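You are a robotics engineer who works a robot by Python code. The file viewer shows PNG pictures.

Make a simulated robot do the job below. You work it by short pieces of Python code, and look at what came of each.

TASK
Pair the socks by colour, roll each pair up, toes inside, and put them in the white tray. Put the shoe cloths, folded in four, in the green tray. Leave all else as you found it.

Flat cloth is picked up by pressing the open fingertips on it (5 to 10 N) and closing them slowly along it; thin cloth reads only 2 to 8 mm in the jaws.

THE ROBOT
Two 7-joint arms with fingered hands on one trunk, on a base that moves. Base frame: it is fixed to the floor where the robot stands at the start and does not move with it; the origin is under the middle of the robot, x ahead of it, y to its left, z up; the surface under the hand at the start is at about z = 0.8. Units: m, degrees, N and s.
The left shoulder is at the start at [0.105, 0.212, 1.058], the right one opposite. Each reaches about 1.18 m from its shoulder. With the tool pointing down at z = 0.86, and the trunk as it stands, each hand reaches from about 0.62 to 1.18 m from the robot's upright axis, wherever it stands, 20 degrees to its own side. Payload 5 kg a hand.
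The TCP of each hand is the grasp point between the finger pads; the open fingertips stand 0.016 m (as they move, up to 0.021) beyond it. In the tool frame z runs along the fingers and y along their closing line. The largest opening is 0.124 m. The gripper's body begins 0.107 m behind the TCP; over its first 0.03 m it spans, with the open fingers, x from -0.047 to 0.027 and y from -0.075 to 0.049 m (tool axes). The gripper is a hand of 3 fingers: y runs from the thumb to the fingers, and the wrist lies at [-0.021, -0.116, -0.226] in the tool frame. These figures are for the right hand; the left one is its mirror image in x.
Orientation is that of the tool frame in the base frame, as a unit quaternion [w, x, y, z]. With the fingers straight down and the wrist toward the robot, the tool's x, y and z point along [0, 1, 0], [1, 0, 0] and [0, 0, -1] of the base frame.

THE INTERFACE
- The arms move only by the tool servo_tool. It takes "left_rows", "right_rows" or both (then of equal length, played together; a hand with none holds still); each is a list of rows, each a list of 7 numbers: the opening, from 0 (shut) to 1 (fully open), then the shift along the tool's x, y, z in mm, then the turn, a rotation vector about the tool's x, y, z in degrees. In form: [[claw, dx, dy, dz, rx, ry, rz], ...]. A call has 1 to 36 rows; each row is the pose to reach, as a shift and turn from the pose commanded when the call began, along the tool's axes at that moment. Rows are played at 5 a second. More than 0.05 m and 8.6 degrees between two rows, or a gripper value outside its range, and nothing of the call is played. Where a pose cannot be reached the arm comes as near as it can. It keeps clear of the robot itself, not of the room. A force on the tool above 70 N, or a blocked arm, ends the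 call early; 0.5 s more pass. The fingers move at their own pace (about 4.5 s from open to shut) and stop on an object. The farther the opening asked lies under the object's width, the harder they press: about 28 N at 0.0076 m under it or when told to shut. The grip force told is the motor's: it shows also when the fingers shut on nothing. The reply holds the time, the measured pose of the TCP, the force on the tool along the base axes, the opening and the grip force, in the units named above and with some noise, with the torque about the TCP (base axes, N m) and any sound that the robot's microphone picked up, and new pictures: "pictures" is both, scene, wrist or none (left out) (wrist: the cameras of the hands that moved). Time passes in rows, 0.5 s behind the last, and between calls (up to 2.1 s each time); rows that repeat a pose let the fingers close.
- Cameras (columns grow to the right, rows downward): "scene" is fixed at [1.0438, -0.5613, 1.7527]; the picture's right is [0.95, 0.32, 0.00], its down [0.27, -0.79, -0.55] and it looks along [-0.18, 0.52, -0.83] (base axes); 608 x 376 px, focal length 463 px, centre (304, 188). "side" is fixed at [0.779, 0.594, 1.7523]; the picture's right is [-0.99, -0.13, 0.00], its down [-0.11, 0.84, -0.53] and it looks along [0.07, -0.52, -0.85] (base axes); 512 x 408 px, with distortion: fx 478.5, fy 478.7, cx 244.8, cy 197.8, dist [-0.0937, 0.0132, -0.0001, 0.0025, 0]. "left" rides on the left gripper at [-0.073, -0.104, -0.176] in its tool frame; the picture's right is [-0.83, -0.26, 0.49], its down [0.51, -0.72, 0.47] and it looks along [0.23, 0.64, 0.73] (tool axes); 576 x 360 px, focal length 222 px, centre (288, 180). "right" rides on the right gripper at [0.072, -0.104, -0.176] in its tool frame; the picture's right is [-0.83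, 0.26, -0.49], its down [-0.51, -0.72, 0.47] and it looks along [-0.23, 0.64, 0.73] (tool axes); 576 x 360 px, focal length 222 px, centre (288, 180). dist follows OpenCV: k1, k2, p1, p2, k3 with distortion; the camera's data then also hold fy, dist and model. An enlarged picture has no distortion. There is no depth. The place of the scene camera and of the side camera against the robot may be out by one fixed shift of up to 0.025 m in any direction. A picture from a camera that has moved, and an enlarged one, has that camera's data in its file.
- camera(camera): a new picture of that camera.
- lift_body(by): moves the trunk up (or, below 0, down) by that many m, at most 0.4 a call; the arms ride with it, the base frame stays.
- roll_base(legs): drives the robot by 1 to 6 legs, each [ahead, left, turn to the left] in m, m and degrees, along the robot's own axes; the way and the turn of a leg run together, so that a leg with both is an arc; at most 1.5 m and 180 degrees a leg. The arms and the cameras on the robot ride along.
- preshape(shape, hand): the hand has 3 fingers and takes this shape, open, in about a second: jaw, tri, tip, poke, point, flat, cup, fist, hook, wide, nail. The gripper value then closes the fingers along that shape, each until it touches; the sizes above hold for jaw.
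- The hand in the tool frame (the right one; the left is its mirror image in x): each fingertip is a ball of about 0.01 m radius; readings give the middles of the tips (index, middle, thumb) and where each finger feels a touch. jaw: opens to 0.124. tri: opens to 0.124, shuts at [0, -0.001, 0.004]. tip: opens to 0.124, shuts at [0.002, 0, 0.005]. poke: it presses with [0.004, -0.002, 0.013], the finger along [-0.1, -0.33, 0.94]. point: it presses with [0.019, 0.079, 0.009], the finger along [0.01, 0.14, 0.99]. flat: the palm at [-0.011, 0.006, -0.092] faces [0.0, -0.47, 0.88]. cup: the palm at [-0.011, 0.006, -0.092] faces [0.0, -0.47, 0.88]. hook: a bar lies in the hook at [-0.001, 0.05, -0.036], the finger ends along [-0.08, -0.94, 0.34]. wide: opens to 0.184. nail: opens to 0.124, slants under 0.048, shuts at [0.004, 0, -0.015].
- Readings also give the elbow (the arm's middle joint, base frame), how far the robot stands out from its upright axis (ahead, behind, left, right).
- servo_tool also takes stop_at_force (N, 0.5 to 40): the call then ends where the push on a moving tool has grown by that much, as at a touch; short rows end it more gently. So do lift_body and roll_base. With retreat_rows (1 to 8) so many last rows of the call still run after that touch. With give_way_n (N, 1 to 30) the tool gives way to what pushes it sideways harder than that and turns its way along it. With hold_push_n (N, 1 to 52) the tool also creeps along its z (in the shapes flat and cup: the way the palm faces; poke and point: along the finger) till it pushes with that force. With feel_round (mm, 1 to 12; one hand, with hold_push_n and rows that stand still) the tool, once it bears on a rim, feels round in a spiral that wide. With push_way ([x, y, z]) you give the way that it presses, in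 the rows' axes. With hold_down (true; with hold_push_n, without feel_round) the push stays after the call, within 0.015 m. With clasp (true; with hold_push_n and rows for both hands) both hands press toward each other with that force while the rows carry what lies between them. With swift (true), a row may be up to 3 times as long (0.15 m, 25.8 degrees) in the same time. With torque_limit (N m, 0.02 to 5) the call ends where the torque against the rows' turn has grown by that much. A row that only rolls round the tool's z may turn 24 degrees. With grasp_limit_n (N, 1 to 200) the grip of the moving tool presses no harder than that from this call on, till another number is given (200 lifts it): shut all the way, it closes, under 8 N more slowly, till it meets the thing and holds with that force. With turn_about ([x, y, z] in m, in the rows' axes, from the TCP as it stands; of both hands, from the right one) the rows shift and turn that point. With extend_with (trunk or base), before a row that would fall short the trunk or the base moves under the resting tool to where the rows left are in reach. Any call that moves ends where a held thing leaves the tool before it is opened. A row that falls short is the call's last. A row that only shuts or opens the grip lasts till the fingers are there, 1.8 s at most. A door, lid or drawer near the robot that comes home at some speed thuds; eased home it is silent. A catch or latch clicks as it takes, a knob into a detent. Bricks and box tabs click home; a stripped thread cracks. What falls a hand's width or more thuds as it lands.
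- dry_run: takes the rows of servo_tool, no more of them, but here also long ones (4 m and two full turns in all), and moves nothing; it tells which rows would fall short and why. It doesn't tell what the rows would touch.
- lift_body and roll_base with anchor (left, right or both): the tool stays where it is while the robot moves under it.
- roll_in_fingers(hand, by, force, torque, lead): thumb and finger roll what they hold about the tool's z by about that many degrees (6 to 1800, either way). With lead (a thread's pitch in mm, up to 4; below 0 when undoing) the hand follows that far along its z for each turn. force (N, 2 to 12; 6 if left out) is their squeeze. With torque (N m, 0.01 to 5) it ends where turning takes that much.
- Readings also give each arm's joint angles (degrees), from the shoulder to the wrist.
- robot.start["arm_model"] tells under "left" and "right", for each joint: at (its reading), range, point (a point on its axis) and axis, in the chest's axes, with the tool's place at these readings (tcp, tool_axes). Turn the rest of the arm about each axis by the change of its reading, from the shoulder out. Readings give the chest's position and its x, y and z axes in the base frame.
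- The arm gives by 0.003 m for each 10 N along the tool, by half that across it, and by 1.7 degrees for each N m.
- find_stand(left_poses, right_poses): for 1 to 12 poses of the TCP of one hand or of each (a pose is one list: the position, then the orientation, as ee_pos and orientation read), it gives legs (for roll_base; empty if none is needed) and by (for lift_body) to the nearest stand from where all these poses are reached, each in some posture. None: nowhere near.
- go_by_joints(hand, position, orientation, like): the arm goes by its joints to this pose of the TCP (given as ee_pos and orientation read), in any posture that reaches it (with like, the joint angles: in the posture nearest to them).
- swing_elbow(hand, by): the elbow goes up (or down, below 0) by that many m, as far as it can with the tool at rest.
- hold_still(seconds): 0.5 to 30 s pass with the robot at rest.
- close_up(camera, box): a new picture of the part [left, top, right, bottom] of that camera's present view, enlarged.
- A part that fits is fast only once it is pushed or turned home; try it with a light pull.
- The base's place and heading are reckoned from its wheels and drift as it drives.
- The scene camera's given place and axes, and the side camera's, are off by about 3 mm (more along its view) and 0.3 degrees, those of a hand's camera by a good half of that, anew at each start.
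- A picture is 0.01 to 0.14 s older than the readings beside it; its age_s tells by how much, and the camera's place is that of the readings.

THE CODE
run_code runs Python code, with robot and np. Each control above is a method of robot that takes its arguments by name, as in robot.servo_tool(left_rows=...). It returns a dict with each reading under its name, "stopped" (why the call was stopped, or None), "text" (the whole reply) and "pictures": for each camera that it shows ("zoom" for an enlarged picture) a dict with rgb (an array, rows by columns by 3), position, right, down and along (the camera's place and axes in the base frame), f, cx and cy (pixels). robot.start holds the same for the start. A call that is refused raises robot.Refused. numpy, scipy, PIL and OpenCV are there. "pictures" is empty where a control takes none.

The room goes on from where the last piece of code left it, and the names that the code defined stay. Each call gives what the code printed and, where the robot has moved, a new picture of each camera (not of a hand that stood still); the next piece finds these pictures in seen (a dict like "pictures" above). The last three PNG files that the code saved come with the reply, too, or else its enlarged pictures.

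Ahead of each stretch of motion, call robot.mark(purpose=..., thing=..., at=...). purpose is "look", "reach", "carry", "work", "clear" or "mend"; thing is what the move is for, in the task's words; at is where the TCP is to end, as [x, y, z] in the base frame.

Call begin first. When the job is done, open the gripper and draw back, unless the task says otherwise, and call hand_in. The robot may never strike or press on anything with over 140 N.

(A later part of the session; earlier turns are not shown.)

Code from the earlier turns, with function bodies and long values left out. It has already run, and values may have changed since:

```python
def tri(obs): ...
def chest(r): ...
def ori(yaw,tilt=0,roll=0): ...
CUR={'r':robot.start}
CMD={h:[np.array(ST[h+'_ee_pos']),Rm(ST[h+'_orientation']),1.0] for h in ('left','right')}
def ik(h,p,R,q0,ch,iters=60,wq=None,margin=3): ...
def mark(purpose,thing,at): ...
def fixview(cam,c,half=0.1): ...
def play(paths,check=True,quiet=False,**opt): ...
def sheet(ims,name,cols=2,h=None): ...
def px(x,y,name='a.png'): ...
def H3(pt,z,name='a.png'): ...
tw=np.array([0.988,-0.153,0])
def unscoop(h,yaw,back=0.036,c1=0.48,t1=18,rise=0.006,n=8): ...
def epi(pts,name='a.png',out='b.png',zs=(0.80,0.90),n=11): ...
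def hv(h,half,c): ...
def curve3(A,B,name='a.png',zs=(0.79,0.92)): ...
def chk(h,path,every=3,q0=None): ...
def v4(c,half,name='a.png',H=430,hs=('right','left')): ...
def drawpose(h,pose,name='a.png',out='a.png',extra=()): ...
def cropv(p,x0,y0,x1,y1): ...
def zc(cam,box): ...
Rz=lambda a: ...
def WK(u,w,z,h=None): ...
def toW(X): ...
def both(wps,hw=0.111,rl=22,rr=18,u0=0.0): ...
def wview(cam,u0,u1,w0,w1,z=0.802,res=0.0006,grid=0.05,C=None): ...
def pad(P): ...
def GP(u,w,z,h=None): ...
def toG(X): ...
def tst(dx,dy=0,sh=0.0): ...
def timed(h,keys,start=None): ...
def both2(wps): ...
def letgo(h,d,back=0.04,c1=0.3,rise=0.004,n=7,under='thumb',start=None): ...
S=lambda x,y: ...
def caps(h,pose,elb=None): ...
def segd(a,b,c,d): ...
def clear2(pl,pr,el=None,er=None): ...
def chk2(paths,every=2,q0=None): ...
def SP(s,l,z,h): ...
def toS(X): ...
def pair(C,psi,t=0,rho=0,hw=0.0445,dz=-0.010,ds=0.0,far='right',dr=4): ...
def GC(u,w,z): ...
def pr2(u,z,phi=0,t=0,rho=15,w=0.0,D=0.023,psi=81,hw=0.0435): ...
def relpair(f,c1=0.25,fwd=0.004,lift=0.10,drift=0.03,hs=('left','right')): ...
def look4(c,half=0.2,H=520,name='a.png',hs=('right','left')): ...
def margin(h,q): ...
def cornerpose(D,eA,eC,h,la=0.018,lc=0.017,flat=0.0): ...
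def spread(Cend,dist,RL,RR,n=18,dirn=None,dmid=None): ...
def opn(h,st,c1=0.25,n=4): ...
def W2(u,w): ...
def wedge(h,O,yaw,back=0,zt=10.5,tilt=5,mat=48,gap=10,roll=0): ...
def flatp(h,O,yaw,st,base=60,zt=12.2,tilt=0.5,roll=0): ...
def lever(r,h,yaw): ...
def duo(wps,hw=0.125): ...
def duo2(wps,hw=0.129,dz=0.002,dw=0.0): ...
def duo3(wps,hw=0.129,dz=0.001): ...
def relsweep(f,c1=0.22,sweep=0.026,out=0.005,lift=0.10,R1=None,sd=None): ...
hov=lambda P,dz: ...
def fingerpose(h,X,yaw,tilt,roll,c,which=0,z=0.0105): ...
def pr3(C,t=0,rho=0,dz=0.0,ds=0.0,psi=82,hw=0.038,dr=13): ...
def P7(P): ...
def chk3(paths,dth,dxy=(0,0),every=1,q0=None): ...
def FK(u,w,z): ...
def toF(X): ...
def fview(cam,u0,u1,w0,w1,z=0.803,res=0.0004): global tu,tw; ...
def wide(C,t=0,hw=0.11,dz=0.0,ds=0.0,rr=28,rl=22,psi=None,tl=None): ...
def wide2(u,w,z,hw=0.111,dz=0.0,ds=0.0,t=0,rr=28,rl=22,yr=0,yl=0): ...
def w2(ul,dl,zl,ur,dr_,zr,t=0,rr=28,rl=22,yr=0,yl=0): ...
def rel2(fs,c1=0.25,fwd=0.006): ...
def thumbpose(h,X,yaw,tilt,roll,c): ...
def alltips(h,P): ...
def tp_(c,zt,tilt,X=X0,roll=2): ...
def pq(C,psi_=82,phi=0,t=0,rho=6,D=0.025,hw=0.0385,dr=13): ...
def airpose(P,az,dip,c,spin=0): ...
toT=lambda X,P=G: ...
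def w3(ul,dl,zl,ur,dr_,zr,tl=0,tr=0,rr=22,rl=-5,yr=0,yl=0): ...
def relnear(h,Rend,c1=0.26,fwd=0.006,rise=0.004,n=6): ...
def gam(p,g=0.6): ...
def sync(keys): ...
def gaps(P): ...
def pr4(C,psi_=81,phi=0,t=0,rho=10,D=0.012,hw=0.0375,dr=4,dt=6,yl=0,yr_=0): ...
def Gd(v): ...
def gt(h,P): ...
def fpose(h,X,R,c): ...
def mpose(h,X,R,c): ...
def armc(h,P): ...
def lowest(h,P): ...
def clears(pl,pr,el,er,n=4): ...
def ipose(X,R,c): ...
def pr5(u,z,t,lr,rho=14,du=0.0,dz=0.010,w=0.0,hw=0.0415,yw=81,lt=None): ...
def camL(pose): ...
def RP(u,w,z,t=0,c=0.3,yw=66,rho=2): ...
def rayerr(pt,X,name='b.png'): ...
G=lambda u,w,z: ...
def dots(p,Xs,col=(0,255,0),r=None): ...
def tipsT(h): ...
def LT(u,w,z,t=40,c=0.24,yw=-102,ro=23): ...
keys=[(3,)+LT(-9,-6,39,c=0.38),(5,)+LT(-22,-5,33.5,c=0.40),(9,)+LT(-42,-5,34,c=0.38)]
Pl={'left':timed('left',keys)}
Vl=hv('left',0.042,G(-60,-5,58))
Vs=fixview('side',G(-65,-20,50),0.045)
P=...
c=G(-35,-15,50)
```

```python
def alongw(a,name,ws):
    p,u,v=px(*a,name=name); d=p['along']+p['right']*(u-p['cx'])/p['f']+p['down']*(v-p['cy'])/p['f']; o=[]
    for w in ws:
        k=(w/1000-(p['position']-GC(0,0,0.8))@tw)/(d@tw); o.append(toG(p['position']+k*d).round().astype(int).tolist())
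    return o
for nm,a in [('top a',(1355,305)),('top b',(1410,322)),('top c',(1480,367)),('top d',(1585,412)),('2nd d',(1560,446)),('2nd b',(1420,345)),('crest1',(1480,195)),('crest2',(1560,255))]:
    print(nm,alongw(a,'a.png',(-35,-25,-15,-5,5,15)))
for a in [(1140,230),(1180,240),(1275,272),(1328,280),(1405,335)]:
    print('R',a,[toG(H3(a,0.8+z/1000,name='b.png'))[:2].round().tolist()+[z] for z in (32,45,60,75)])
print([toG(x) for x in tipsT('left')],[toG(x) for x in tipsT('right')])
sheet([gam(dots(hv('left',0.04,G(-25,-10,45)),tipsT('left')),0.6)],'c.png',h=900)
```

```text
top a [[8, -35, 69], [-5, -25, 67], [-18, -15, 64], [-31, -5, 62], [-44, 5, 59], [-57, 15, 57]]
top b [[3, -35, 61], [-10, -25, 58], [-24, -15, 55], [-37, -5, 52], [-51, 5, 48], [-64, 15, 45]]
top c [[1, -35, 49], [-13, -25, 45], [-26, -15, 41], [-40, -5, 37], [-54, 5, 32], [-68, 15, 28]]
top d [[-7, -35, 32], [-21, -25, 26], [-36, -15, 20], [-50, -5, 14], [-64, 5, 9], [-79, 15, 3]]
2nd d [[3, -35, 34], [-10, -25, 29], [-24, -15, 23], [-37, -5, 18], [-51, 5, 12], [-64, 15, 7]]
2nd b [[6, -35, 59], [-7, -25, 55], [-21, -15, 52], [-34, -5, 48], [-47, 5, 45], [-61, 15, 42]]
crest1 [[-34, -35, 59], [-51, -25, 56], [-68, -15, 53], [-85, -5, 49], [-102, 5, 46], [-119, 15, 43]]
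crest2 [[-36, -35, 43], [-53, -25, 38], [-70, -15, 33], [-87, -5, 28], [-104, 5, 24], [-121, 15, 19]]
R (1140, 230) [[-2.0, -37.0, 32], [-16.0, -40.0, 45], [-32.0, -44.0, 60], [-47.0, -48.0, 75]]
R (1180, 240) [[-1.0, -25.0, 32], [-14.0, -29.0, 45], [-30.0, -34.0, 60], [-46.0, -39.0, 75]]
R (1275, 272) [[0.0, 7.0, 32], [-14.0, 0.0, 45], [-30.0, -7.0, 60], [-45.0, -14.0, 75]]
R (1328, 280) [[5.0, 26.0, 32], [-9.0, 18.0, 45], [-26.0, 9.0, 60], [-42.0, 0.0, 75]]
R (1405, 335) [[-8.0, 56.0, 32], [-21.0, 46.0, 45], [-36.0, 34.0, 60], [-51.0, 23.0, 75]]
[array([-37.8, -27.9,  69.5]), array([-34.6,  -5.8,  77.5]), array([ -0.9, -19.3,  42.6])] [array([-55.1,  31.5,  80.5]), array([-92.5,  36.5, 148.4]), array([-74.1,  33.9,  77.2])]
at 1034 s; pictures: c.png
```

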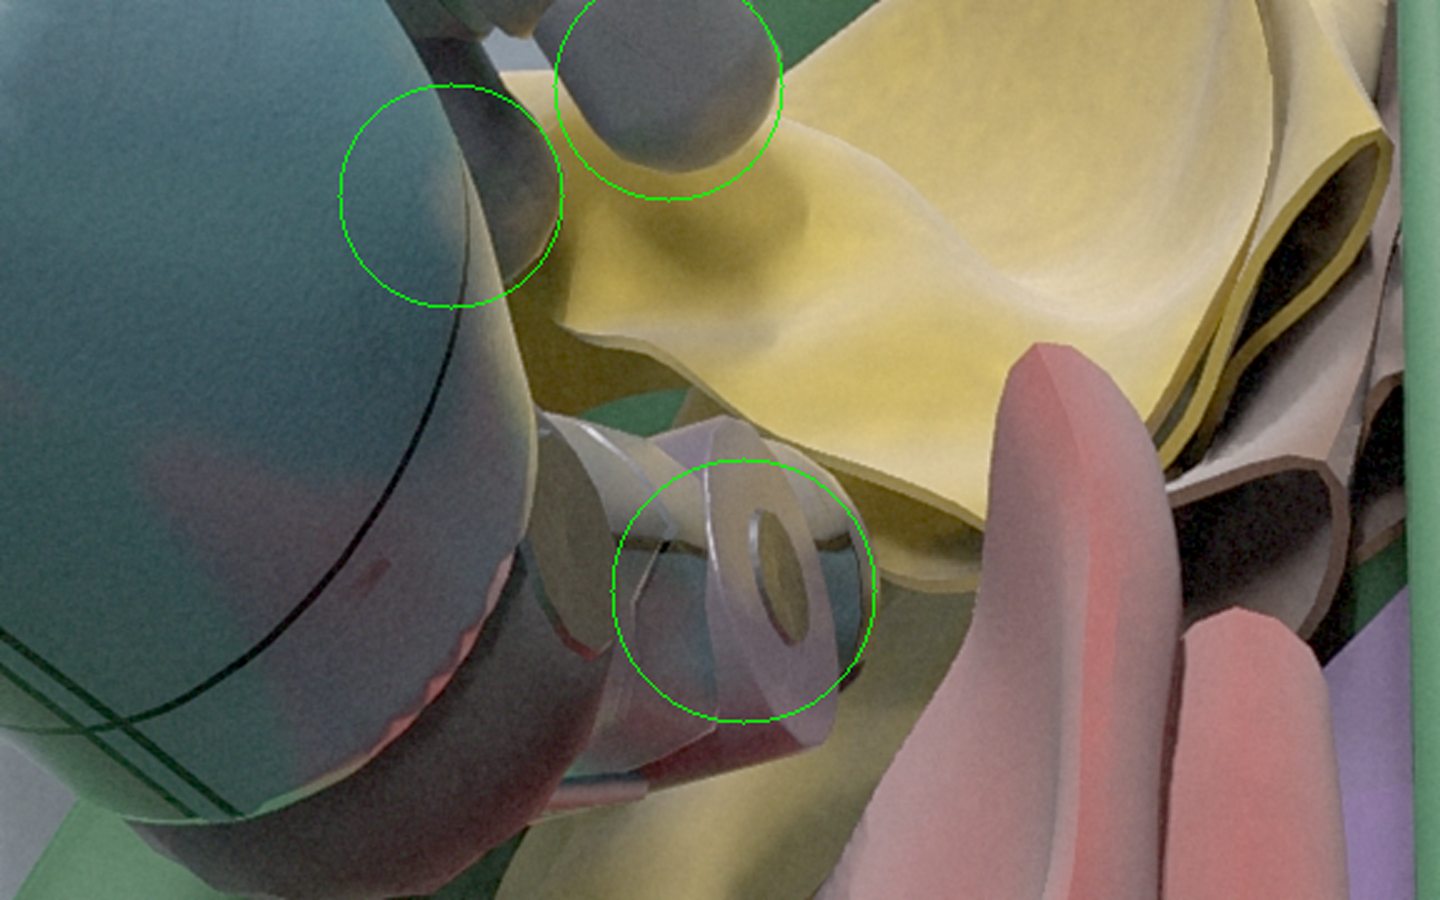

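```python
ch=chest(CUR['r']); q={h:np.array(CUR['r'][h+'_joint angles']) for h in CMD}
for pr in [RP(-66,40,83,18,0),RP(-66,40,83,30,0),RP(-62,40,80,30,0,72,-2)]:
  print()
  for c_ in (0.5,0.6,0.75,0.9):
    o=[]
    for u_ in (-10,-30,-48):
        pl=LT(u_,-9,34,c=c_)
        qr,ep,ea,Lr=ik('right',pr[0],pr[1],q['right'],ch); ql,ep2,ea2,Ll=ik('left',pl[0],pl[1],q['left'],ch)
        o.append((clears(pl,pr,Ll[3],Lr[3])[:2],lowest('left',pl)))
    print(int(qr[3]),c_,o,toG(caps('left',pl)[2][0]).round(),toG(caps('left',pl)[4][0]).round())
```

```text
51 0.5 [([(9, 4, 0), (11, 5, 3)], 21), ([(1, 4, 1), (4, 4, 0)], 21), ([(-4, 4, 1), (5, 4, 0)], 21)] [-114.  -20.   84.] [-109.    3.   91.]
51 0.6 [([(4, 4, 1), (7, 4, 0)], 21), ([(-5, 4, 1), (3, 4, 0)], 21), ([(-6, 4, 1), (4, 4, 0)], 21)] [-123.  -20.   92.] [-118.    2.   99.]
51 0.75 [([(-6, 4, 1), (3, 4, 0)], 21), ([(-9, 4, 1), (1, 4, 0)], 21), ([(-5, 4, 1), (2, 5, 1)], 21)] [-137.  -21.  104.] [-133.    1.  111.]
51 0.9 [([(-10, 4, 1), (2, 4, 0)], 21), ([(-8, 4, 1), (2, 5, 6)], 21), ([(-4, 4, 1), (-1, 5, 1)], 21)] [-152.  -22.  116.] [-147.    1.  123.]

51 0.5 [([(8, 5, 3), (10, 4, 0)], 21), ([(0, 4, 1), (3, 4, 0)], 21), ([(-8, 4, 1), (1, 4, 0)], 21)] [-114.  -20.   84.] [-109.    3.   91.]
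51 0.6 [([(4, 4, 1), (7, 5, 3)], 21), ([(-8, 4, 1), (1, 4, 0)], 21), ([(-11, 4, 1), (0, 4, 0)], 21)] [-123.  -20.   92.] [-118.    2.   99.]
51 0.75 [([(-5, 4, 1), (5, 4, 0)], 21), ([(-12, 4, 1), (0, 4, 0)], 21), ([(-12, 4, 1), (-1, 5, 6)], 21)] [-137.  -21.  104.] [-133.    1.  111.]
51 0.9 [([(-8, 4, 1), (3, 5, 3)], 21), ([(-15, 4, 1), (-3, 5, 6)], 21), ([(-13, 4, 1), (-7, 5, 6)], 21)] [-152.  -22.  116.] [-147.    1.  123.]

35 0.5 [([(11, 5, 3), (12, 4, 0)], 21), ([(2, 4, 1), (8, 4, 0)], 21), ([(-2, 4, 1), (7, 4, 0)], 21)] [-114.  -20.   84.] [-109.    3.   91.]
35 0.6 [([(8, 4, 1), (10, 5, 3)], 21), ([(-2, 4, 1), (7, 4, 0)], 21), ([(-3, 4, 1), (7, 4, 0)], 21)] [-123.  -20.   92.] [-118.    2.   99.]
35 0.75 [([(1, 4, 1), (10, 5, 3)], 21), ([(-3, 4, 1), (8, 4, 0)], 21), ([(-2, 4, 1), (8, 5, 6)], 21)] [-137.  -21.  104.] [-133.    1.  111.]
35 0.9 [([(0, 4, 1), (10, 5, 3)], 21), ([(-3, 4, 1), (7, 5, 6)], 21), ([(-1, 4, 1), (5, 5, 6)], 21)] [-152.  -22.  116.] [-147.    1.  123.]
at 1034 s; pictures: none, as the robot has not moved
```

```python
R1=RP(-66,41,83,18,0)
P=sync([(3,dict(left=LT(-1,-15,50,c=0.33),right=RP(-66,38,83,18,0))),(6,dict(left=LT(-11,-10,47,c=0.40),right=R1)),(9,dict(left=LT(-17,-9,35,c=0.40),right=R1)),(14,dict(left=LT(-42,-9,34,c=0.39),right=R1))])
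chk2(P,every=2); print([lowest('left',x) for x in P['left']])
mark('mend','yellow shoe cloth',P['left'][-1][0])
r=play(P)
c=G(-40,-10,50)
sheet([gam(fixview('scene',G(-25,-20,45),0.06),0.8),gam(hv('left',0.05,c),0.7)],'a.png',h=600)
sheet([gam(fixview('side',c,0.08),0.8),gam(hv('right',0.08,c),0.8)],'b.png',h=600)
```

```text
0 (np.float64(0.013), 4, 2) {'left': (0, 0, 49), 'right': (0, 0, 53)}
2 (np.float64(0.011), 4, 2) {'left': (0, 0, 49), 'right': (0, 0, 51)}
4 (np.float64(0.01), 4, 2) {'left': (0, 0, 48), 'right': (0, 0, 51)}
6 (np.float64(0.012), 4, 2) {'left': (0, 0, 47), 'right': (0, 0, 50)}
8 (np.float64(0.011), 4, 0) {'left': (0, 0, 46), 'right': (0, 0, 50)}
10 (np.float64(0.008), 4, 0) {'left': (0, 0, 45), 'right': (0, 0, 50)}
12 (np.float64(0.006), 4, 1) {'left': (0, 0, 45), 'right': (0, 0, 50)}
13 (np.float64(0.005), 4, 1) {'left': (0, 0, 45), 'right': (0, 0, 50)}
{'left': array([  93.,   11.,  -62.,   46.,  136.,  -53., -104.]), 'right': array([ 98.,  31., -59.,  51., 110., -60., -65.])}
[31, 35, 36, 35, 34, 33, 31, 25, 22, 22, 21, 21, 21, 21]
t 1036.7 stopped: None
  left [1.1445, -0.2985, 0.8616] w 0.0493 gf 0.0 F [-0.3, -1.0, -0.6] q [93.4, 10.7, -62.4, 46.0, 136.0, -53.0, -104.2] elb [0.73, 0.1342, 1.0]
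  right [1.192, -0.3183, 0.8802] w 0.0071 gf 27.8 F [0.0, 0.1, -0.4] q [98.3, 30.7, -59.3, 50.8, 110.3, -59.8, -64.8] elb [0.6951, -0.565, 1.058]
   left joints allow a turn about the tool's z of: [30.0, -80.0] | right joints allow a turn about the tool's z of: [190.0, -30.0]
at 1037 s; pictures: scene, right, left, side, a.png, b.png
```

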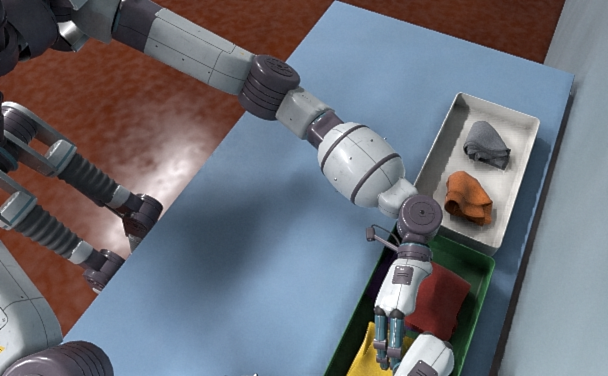

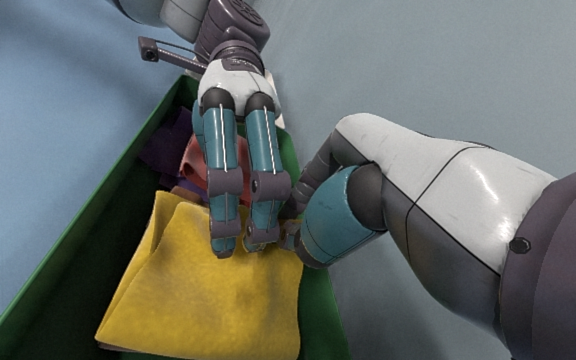

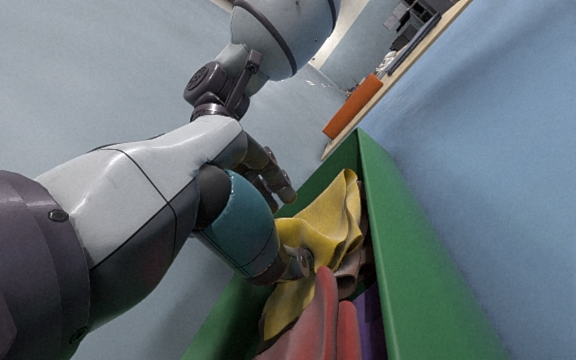

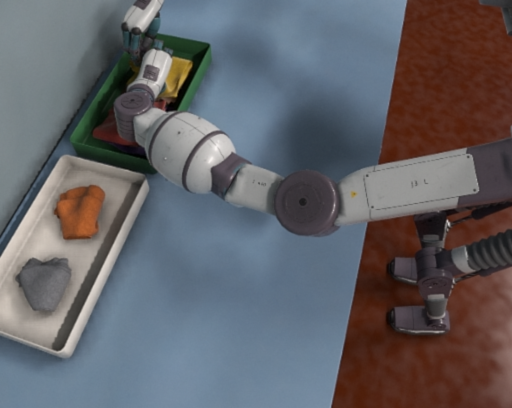

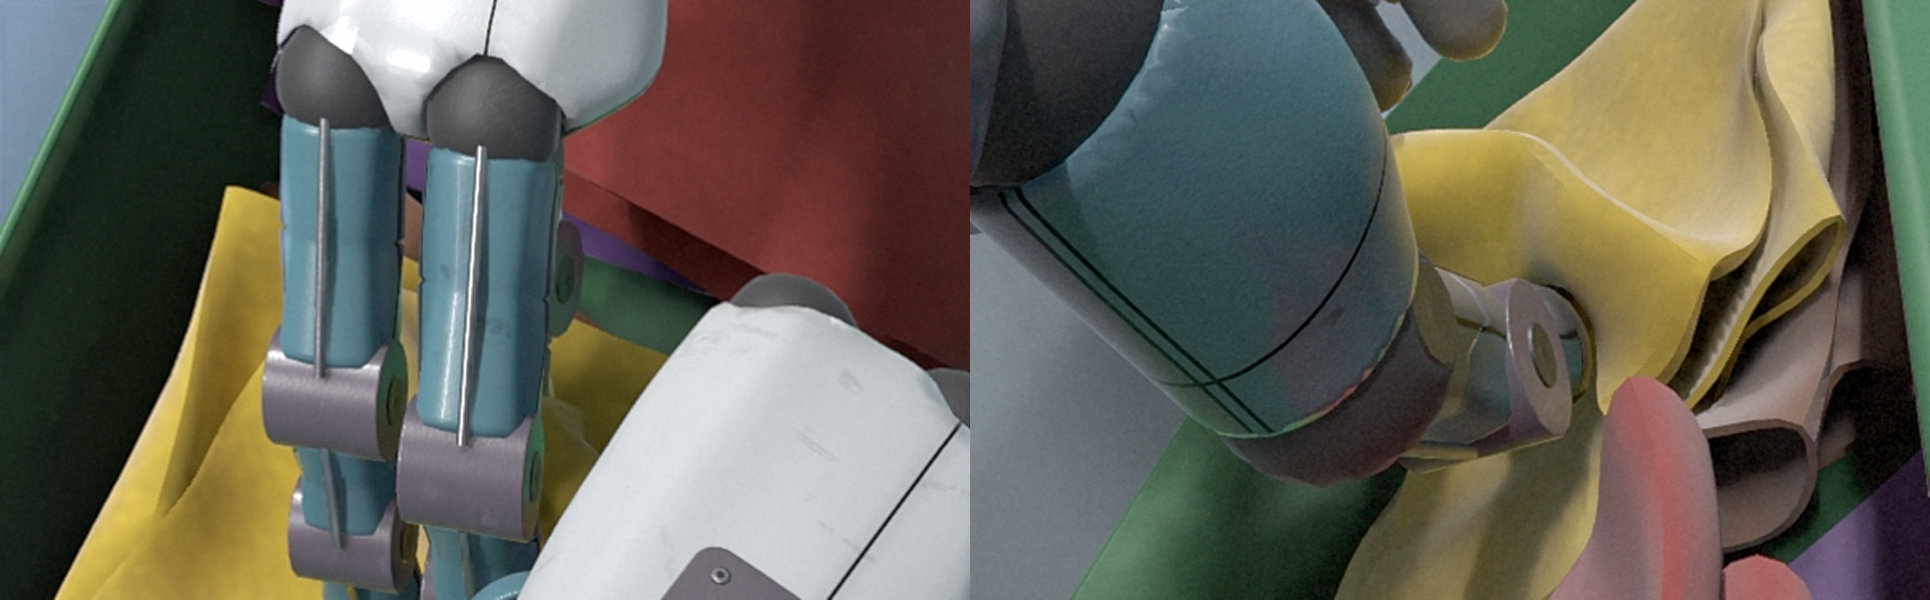

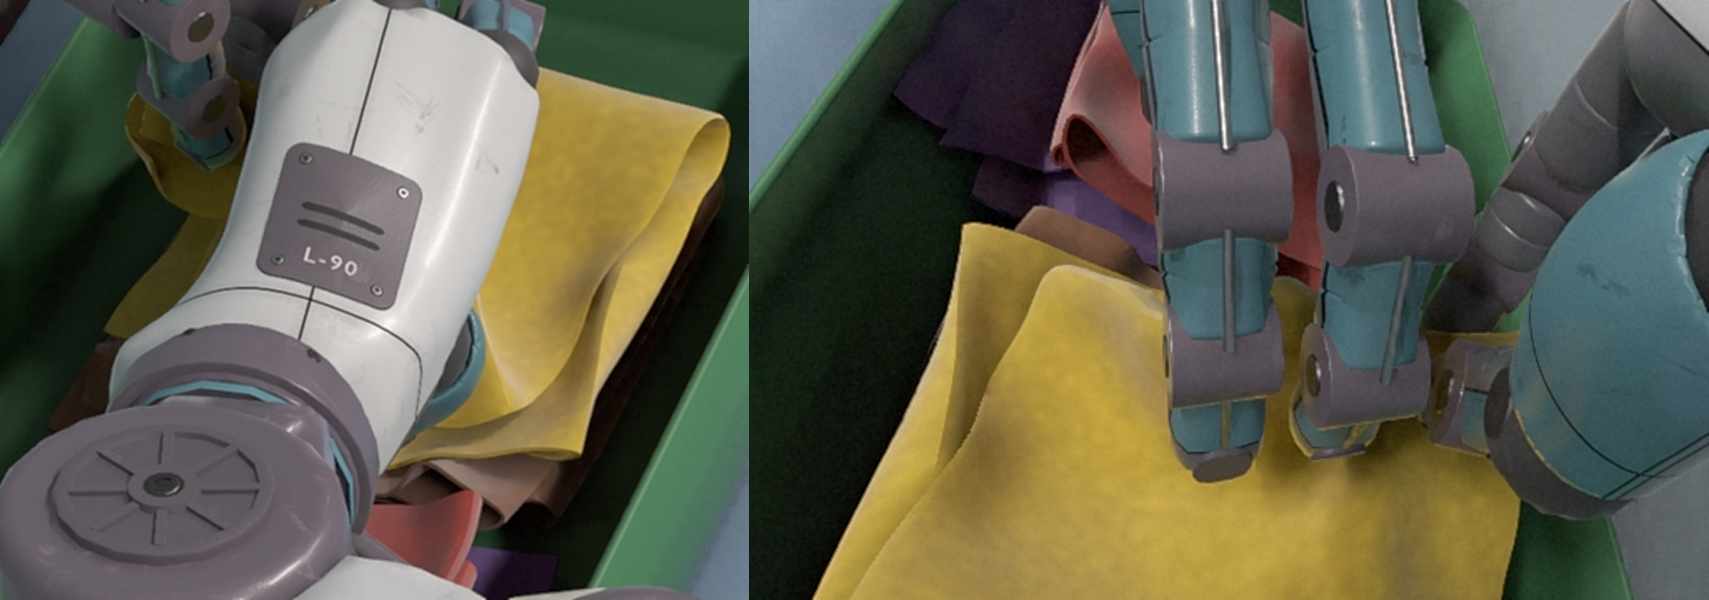

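```python
P=sync([(4,dict(left=LT(-27,-15,35,t=37,c=0.38,ro=21),right=RP(-62,43,76,23,0))),(8,dict(left=LT(-14,-26,37,t=29,c=0.34,ro=17,yw=-100),right=RP(-55,45,60,30,0))),(12,dict(left=LT(-9,-35,39,t=21,c=0.30,ro=14,yw=-97),right=RP(-52,46,49,33,0)))])
chk2(P,every=2); print([lowest('left',x) for x in P['left']],[lowest('right',x) for x in P['right']])
mark('mend','yellow shoe cloth',P['right'][-1][0])
r=play(P)
c=G(-40,0,40)
sheet([gam(fixview('scene',G(-25,-10,45),0.07),0.8),gam(hv('left',0.07,c),0.7)],'a.png',h=600)
sheet([gam(fixview('side',c,0.09),0.8),gam(hv('right',0.10,c),0.8)],'b.png',h=600)
```

```text
0 (np.float64(0.005), 4, 1) {'left': (0, 0, 45), 'right': (0, 0, 50)}
2 (np.float64(0.01), 4, 1) {'left': (0, 0, 46), 'right': (0, 0, 50)}
4 (np.float64(0.014), 4, 1) {'left': (0, 0, 47), 'right': (0, 0, 49)}
6 (np.float64(0.018), 4, 1) {'left': (0, 0, 49), 'right': (0, 0, 48)}
8 (np.float64(0.021), 5, 3) {'left': (0, 0, 51), 'right': (0, 0, 47)}
10 (np.float64(0.023), 5, 3) {'left': (0, 0, 53), 'right': (0, 0, 46)}
11 (np.float64(0.022), 5, 3) {'left': (0, 0, 54), 'right': (0, 0, 45)}
{'left': array([102.,  16., -77.,  54., 125., -51., -83.]), 'right': array([ 90.,  28., -49.,  46., 121., -58., -80.])}
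[21, 21, 22, 22, 23, 23, 24, 24, 24, 25, 25, 26] [44, 43, 41, 40, 39, 37, 36, 36, 35, 31, 28, 27]
t 1039.6 stopped: None
  left [1.1267, -0.2639, 0.8566] w 0.0387 gf 0.0 F [-0.2, -0.5, -0.1] q [102.5, 15.6, -77.4, 54.4, 125.1, -50.9, -82.9] elb [0.748, 0.1721, 1.063]
  right [1.1989, -0.3055, 0.8461] w 0.0071 gf 27.8 F [0.2, -0.3, 0.2] q [90.6, 28.3, -49.7, 46.2, 121.4, -57.6, -80.0] elb [0.681, -0.5492, 1.0039]
   left joints allow a turn about the tool's z of: [40.0, -40.0] | right joints allow a turn about the tool's z of: [40.0, -20.0]
at 1040 s; pictures: scene, right, left, side, a.png, b.png
```

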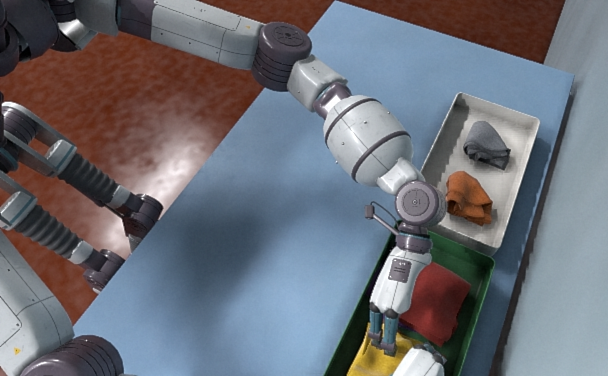

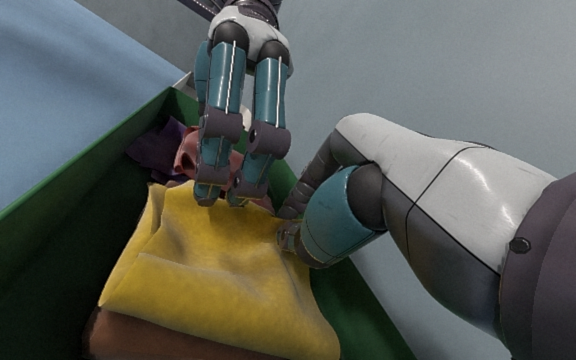

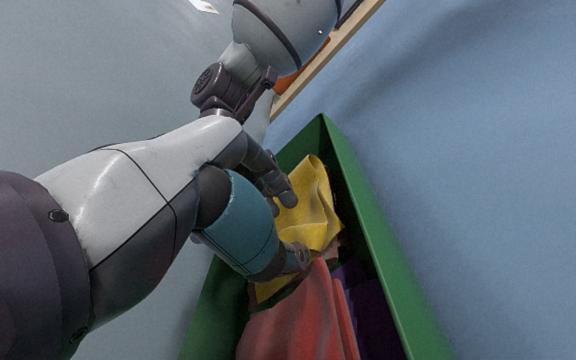

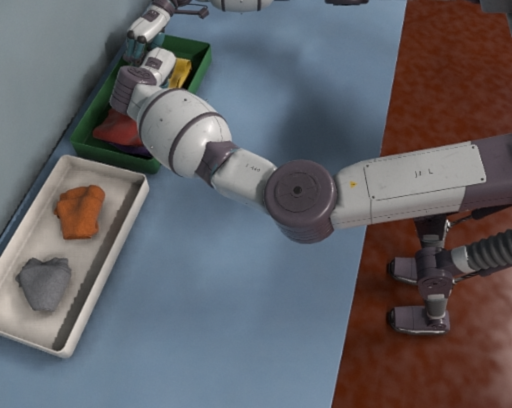

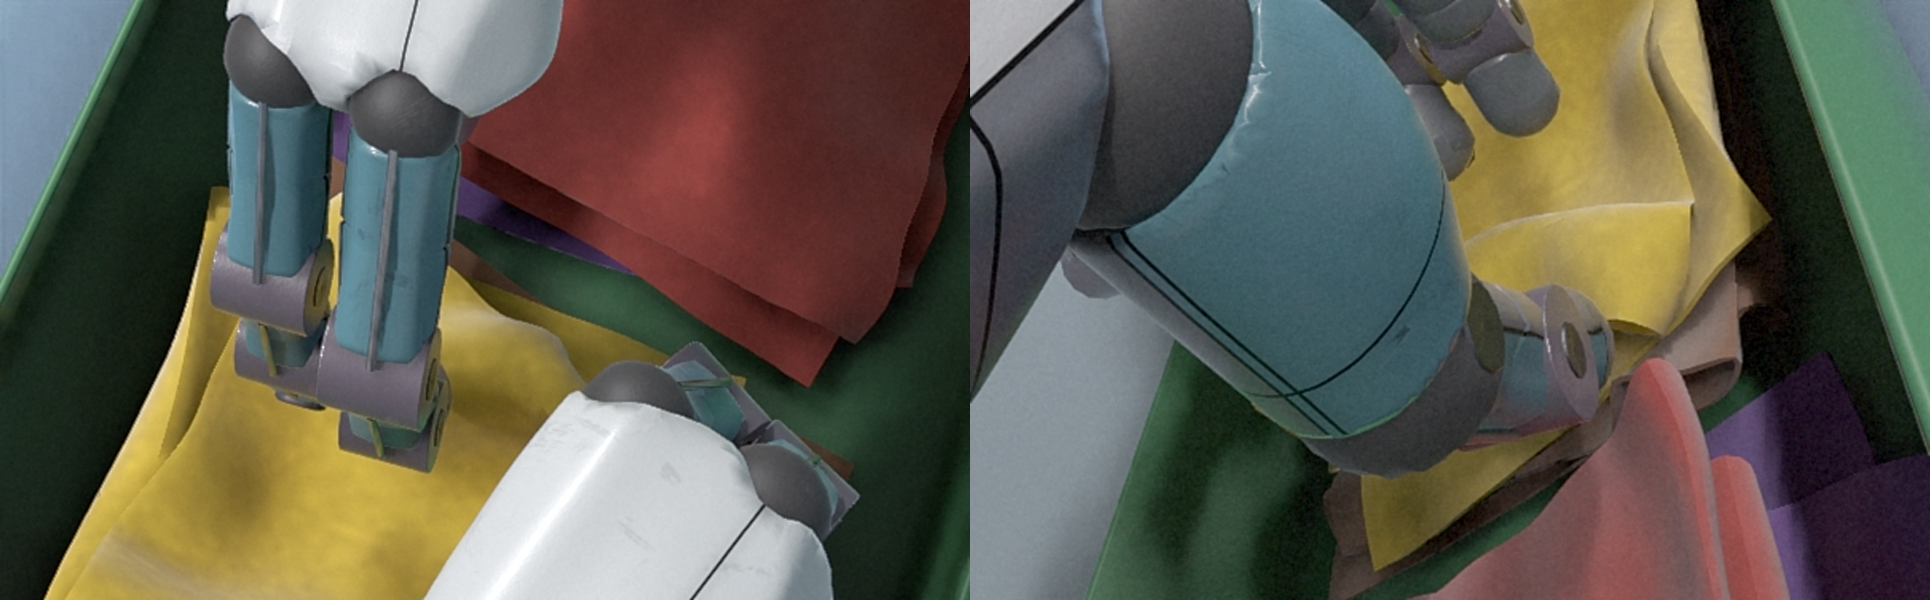

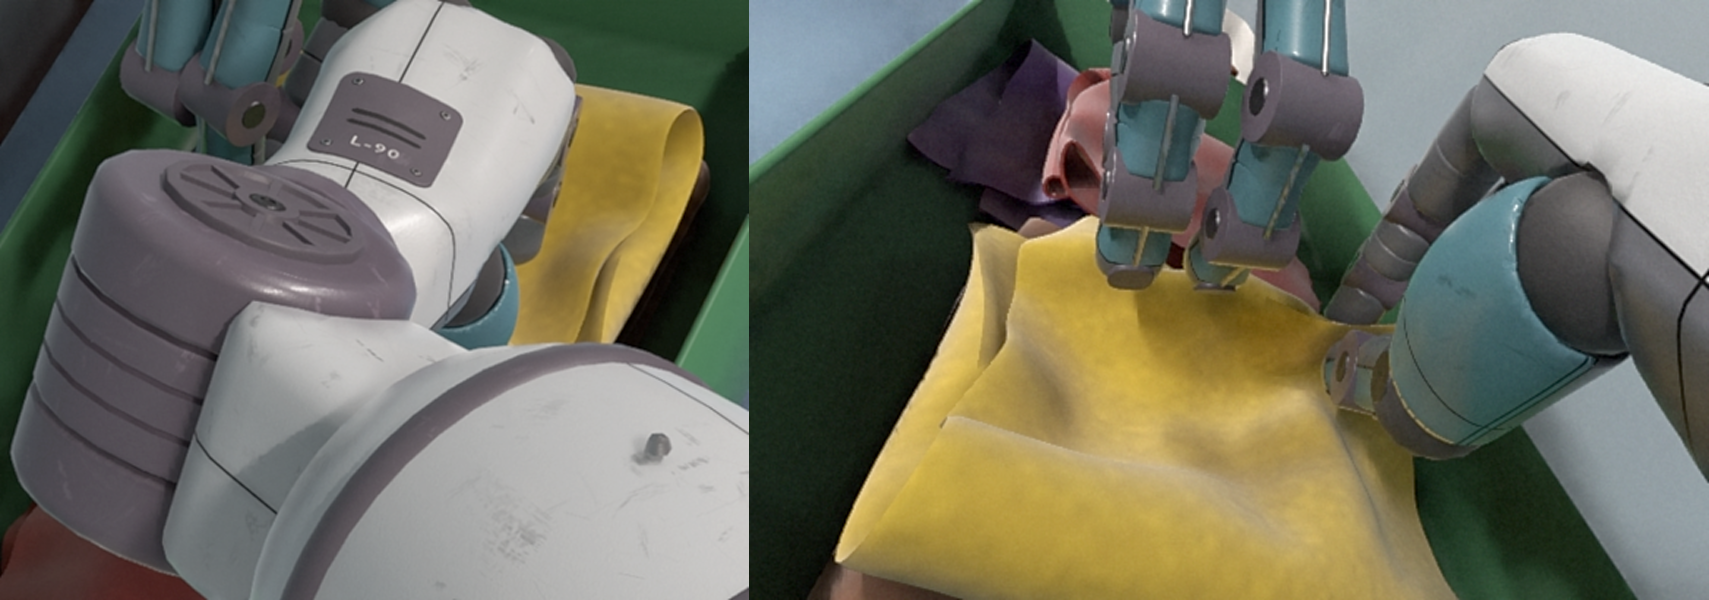

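```python
for nm,a,b in [('crest side',(1690,203),(1022,243)),('low near',(1770,218),(972,226)),('bump',(1652,45),(945,420))]:
    X,e=tri([px(*a,name='a.png'),px(*b,name='b.png')]); print(nm,toG(X),e)
print('corner',alongw((1662,335),'a.png',(-60,-55,-50,-45,-40)))
for a in [(330,195),(455,270),(505,318),(555,340),(585,380)]:
    print('S',a,[toG(H3(a,0.8+z/1000))[:2].round().tolist()+[z] for z in (25,35,45)])
print([toG(x) for x in tipsT('left')],[toG(x) for x in tipsT('right')])
sheet([gam(dots(hv('left',0.035,G(-20,-40,35)),tipsT('left')),0.65),gam(fixview('scene',G(-25,10,35),0.045),0.8)],'c.png',h=600)
```

```text
crest side [-35.2 -63.2  29.3] [0.0002705555675039801, 0.00027055556750367054]
low near [-26.2 -76.7  22.9] [0.0004713450254130389, 0.0004713450254136481]
bump [-98.3 -61.2  25.1] [0.0038770404580333855, 0.0038770404580337646]
corner [[1, -60, 39], [-5, -55, 33], [-11, -50, 26], [-18, -45, 20], [-24, -40, 13]]
S (330, 195) [[-12.0, -52.0, 25], [-16.0, -52.0, 35], [-19.0, -52.0, 45]]
S (455, 270) [[-15.0, -18.0, 25], [-18.0, -18.0, 35], [-22.0, -19.0, 45]]
S (505, 318) [[-20.0, -3.0, 25], [-24.0, -4.0, 35], [-27.0, -4.0, 45]]
S (555, 340) [[-20.0, 9.0, 25], [-23.0, 8.0, 35], [-26.0, 8.0, 45]]
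S (585, 380) [[-25.0, 18.0, 25], [-28.0, 18.0, 35], [-32.0, 17.0, 45]]
[array([-64.9, -40.8,  57.7]), array([-61.2, -17. ,  64.2]), array([ -8.9, -34.5,  40.3])] [array([-41.8,  44. ,  51. ]), array([-95. ,  44.8, 107.5]), array([-59.4,  46.7,  43.1])]
at 1040 s; pictures: c.png
```

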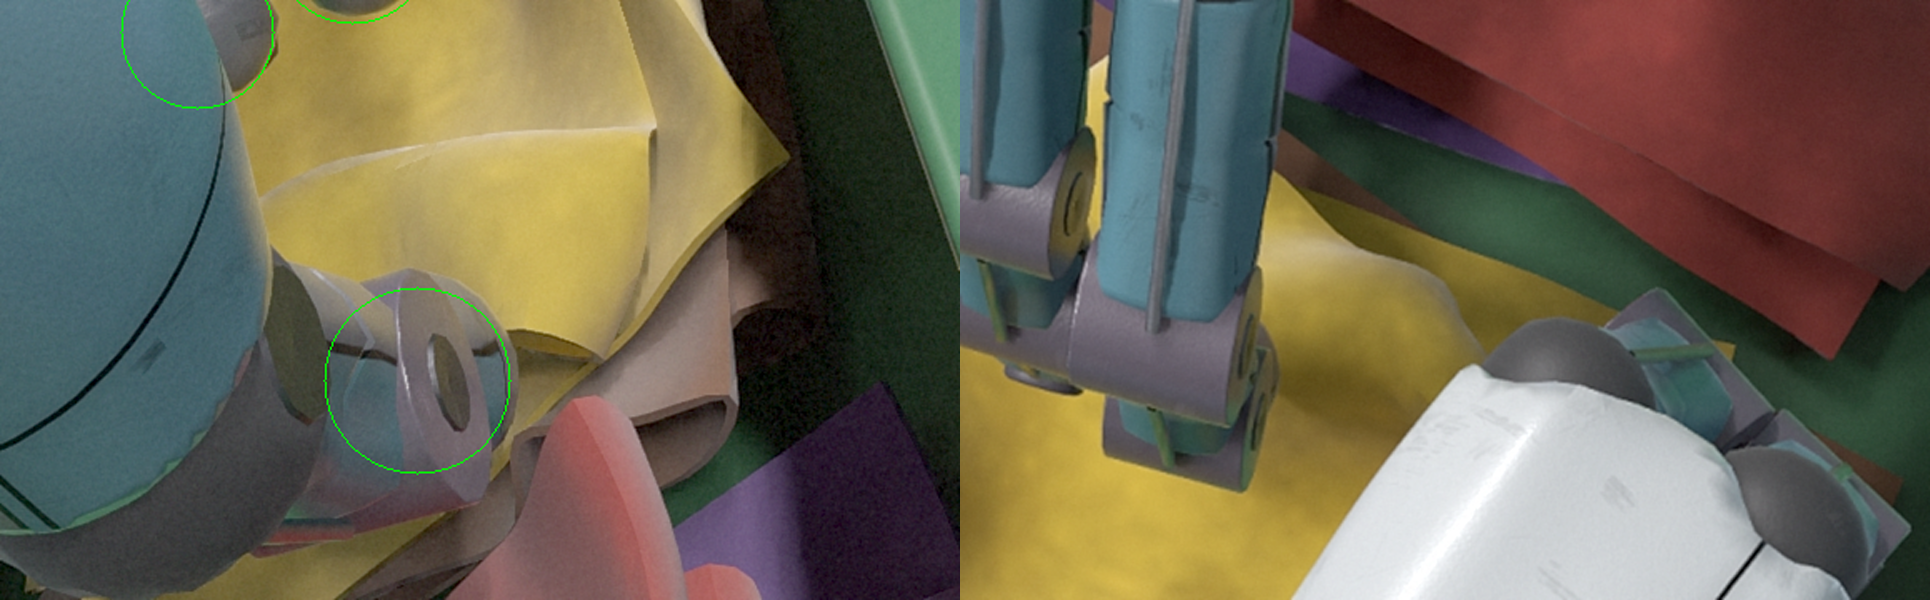

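```python
pl=CMD['left']
Pl=timed('left',[(3,pl[0]+np.array([0,0.003,0.018]),pl[1],0.3),(7,pl[0]+np.array([-0.03,0.04,0.085]),ori(-88,19,12),0.45),(13,np.array([0.99,-0.03,1.01]),ori(-58,16,5),0.8),(18,np.array([0.93,0.10,1.03]),ori(-35,15,0),1.0)])
Pr=timed('right',[(6,)+RP(-58,45,50,33,0.2),(8,)+RP(-60,45,56,33,0.23),(13,)+RP(-66,45,92,28,0.23),(18,)+RP(-70,45,100,25,0.23)])
P=dict(left=Pl,right=Pr)
chk2(P,every=3); print([lowest('left',x) for x in P['left']],[lowest('right',x) for x in P['right']])
mark('mend','yellow shoe cloth',P['right'][-1][0])
r=play(P)
c=G(-50,10,35)
sheet([fixview('side',c,0.085)],'a.png',h=900)
sheet([gam(fixview('scene',G(-25,0,45),0.075),0.8),gam(hv('right',0.10,c),0.8)],'b.png',h=600)
```

```text
0 (np.float64(0.021), 5, 3) {'left': (0, 0, 54), 'right': (0, 0, 46)}
3 (np.float64(0.022), 5, 3) {'left': (0, 0, 59), 'right': (0, 0, 46)}
6 (np.float64(0.053), 4, 3) {'left': (0, 0, 73), 'right': (0, 0, 46)}
9 (np.float64(0.138), 4, 3) {'left': (0, 0, 92), 'right': (0, 0, 48)}
12 (np.float64(0.245), 4, 3) {'left': (0, 0, 107), 'right': (0, 0, 50)}
15 (np.float64(0.345), 2, 3) {'left': (0, 0, 116), 'right': (0, 0, 50)}
17 (np.float64(0.377), 2, 3) {'left': (0, 0, 119), 'right': (0, 0, 50)}
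{'left': array([ 135.,   71., -104.,  120.,   77.,  -37.,   22.]), 'right': array([ 96.,  32., -55.,  51., 116., -59., -69.])}
[29, 36, 45, 53, 54, 54, 58, 64, 76, 95, 120, 143, 154, 165, 176, 188, 190, 191] [26, 25, 24, 23, 22, 21, 23, 26, 32, 36, 40, 45, 47, 49, 50, 51, 52, 52]
t 1043.7 stopped: None
  left [0.9291, 0.0997, 1.0299] w 0.1076 gf 0.1 F [0.0, -0.2, -0.2] q [134.3, 71.5, -103.9, 119.9, 76.5, -37.3, 22.1] elb [0.482, 0.5211, 1.236]
  right [1.1959, -0.3235, 0.8974] w 0.0273 gf 0.1 F [0.0, 0.0, 0.0] q [96.6, 31.7, -56.0, 50.8, 116.4, -58.6, -69.5] elb [0.6871, -0.573, 1.0481]
   left joints allow a turn about the tool's z of: [190.0, -140.0] | right joints allow a turn about the tool's z of: [40.0, -30.0]
at 1044 s; pictures: scene, right, left, side, a.png, b.png
```

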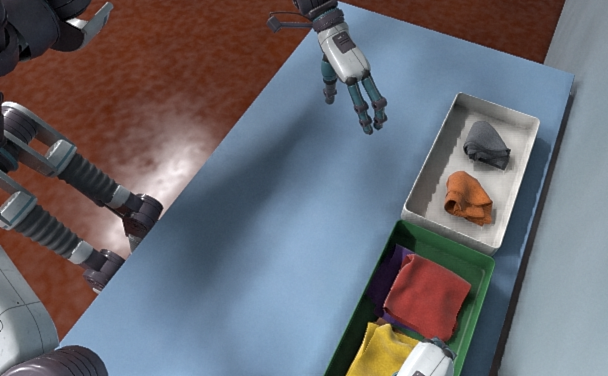

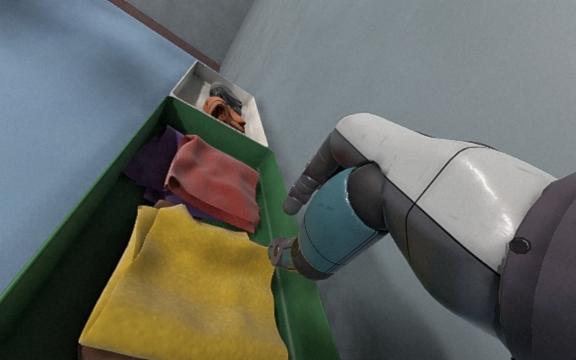

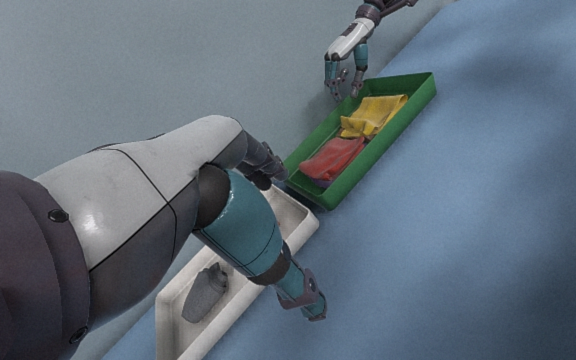

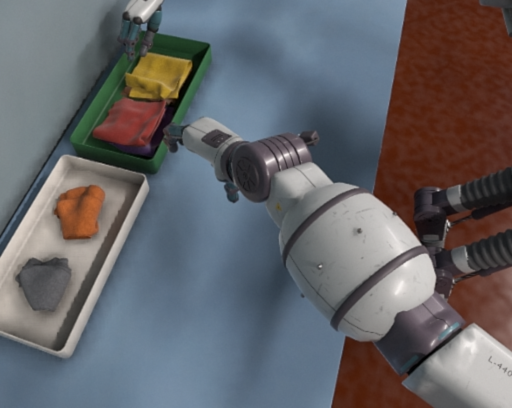

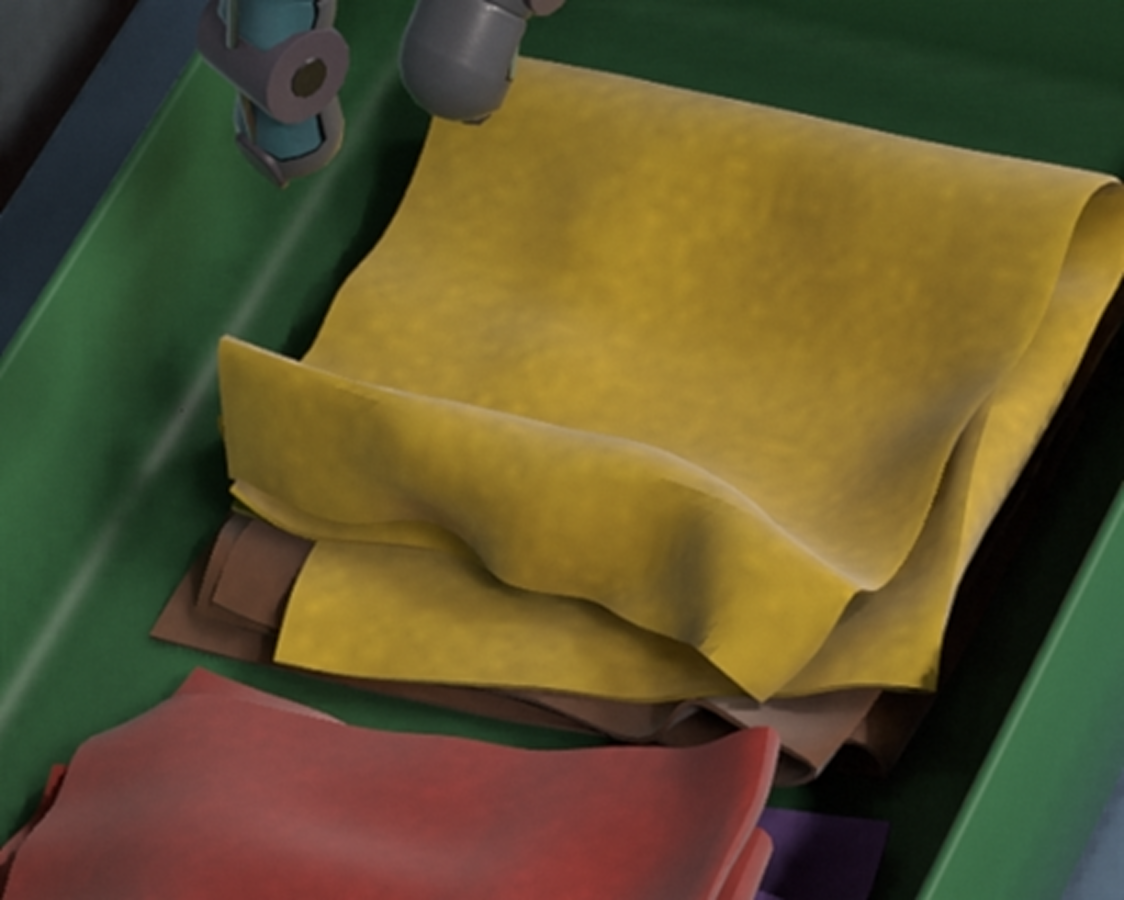

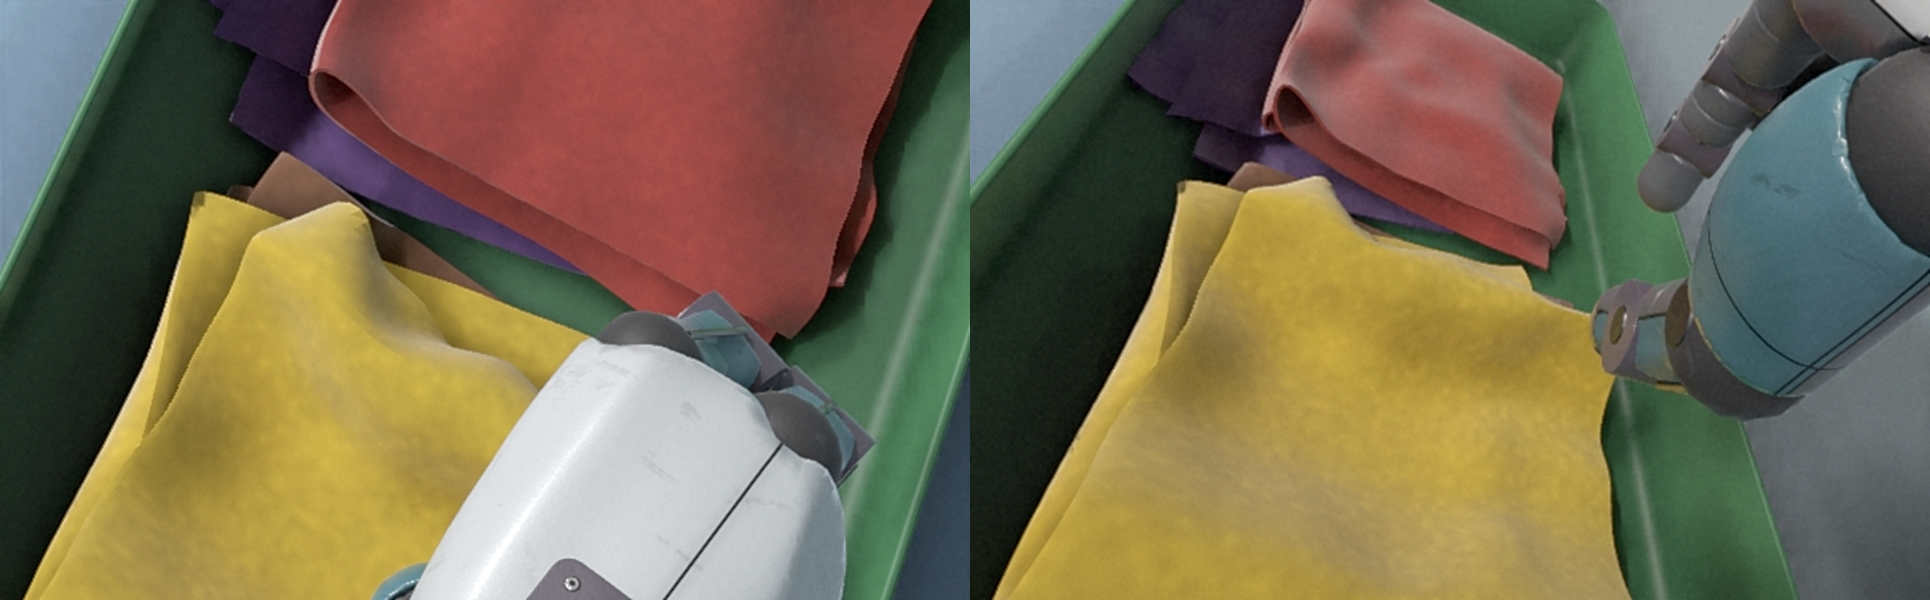

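```python
c=G(-55,5,35)
Vs=fixview('side',c,0.09); Vl=hv('left',0.075,c); Vr=hv('right',0.10,c); Vc=fixview('scene',G(-25,0,45),0.075)
sheet([Vs,gam(Vl,0.8),gam(Vr,0.8),gam(Vc,0.8)],'a.png',h=600)
```

```text
at 1044 s; pictures: a.png
```

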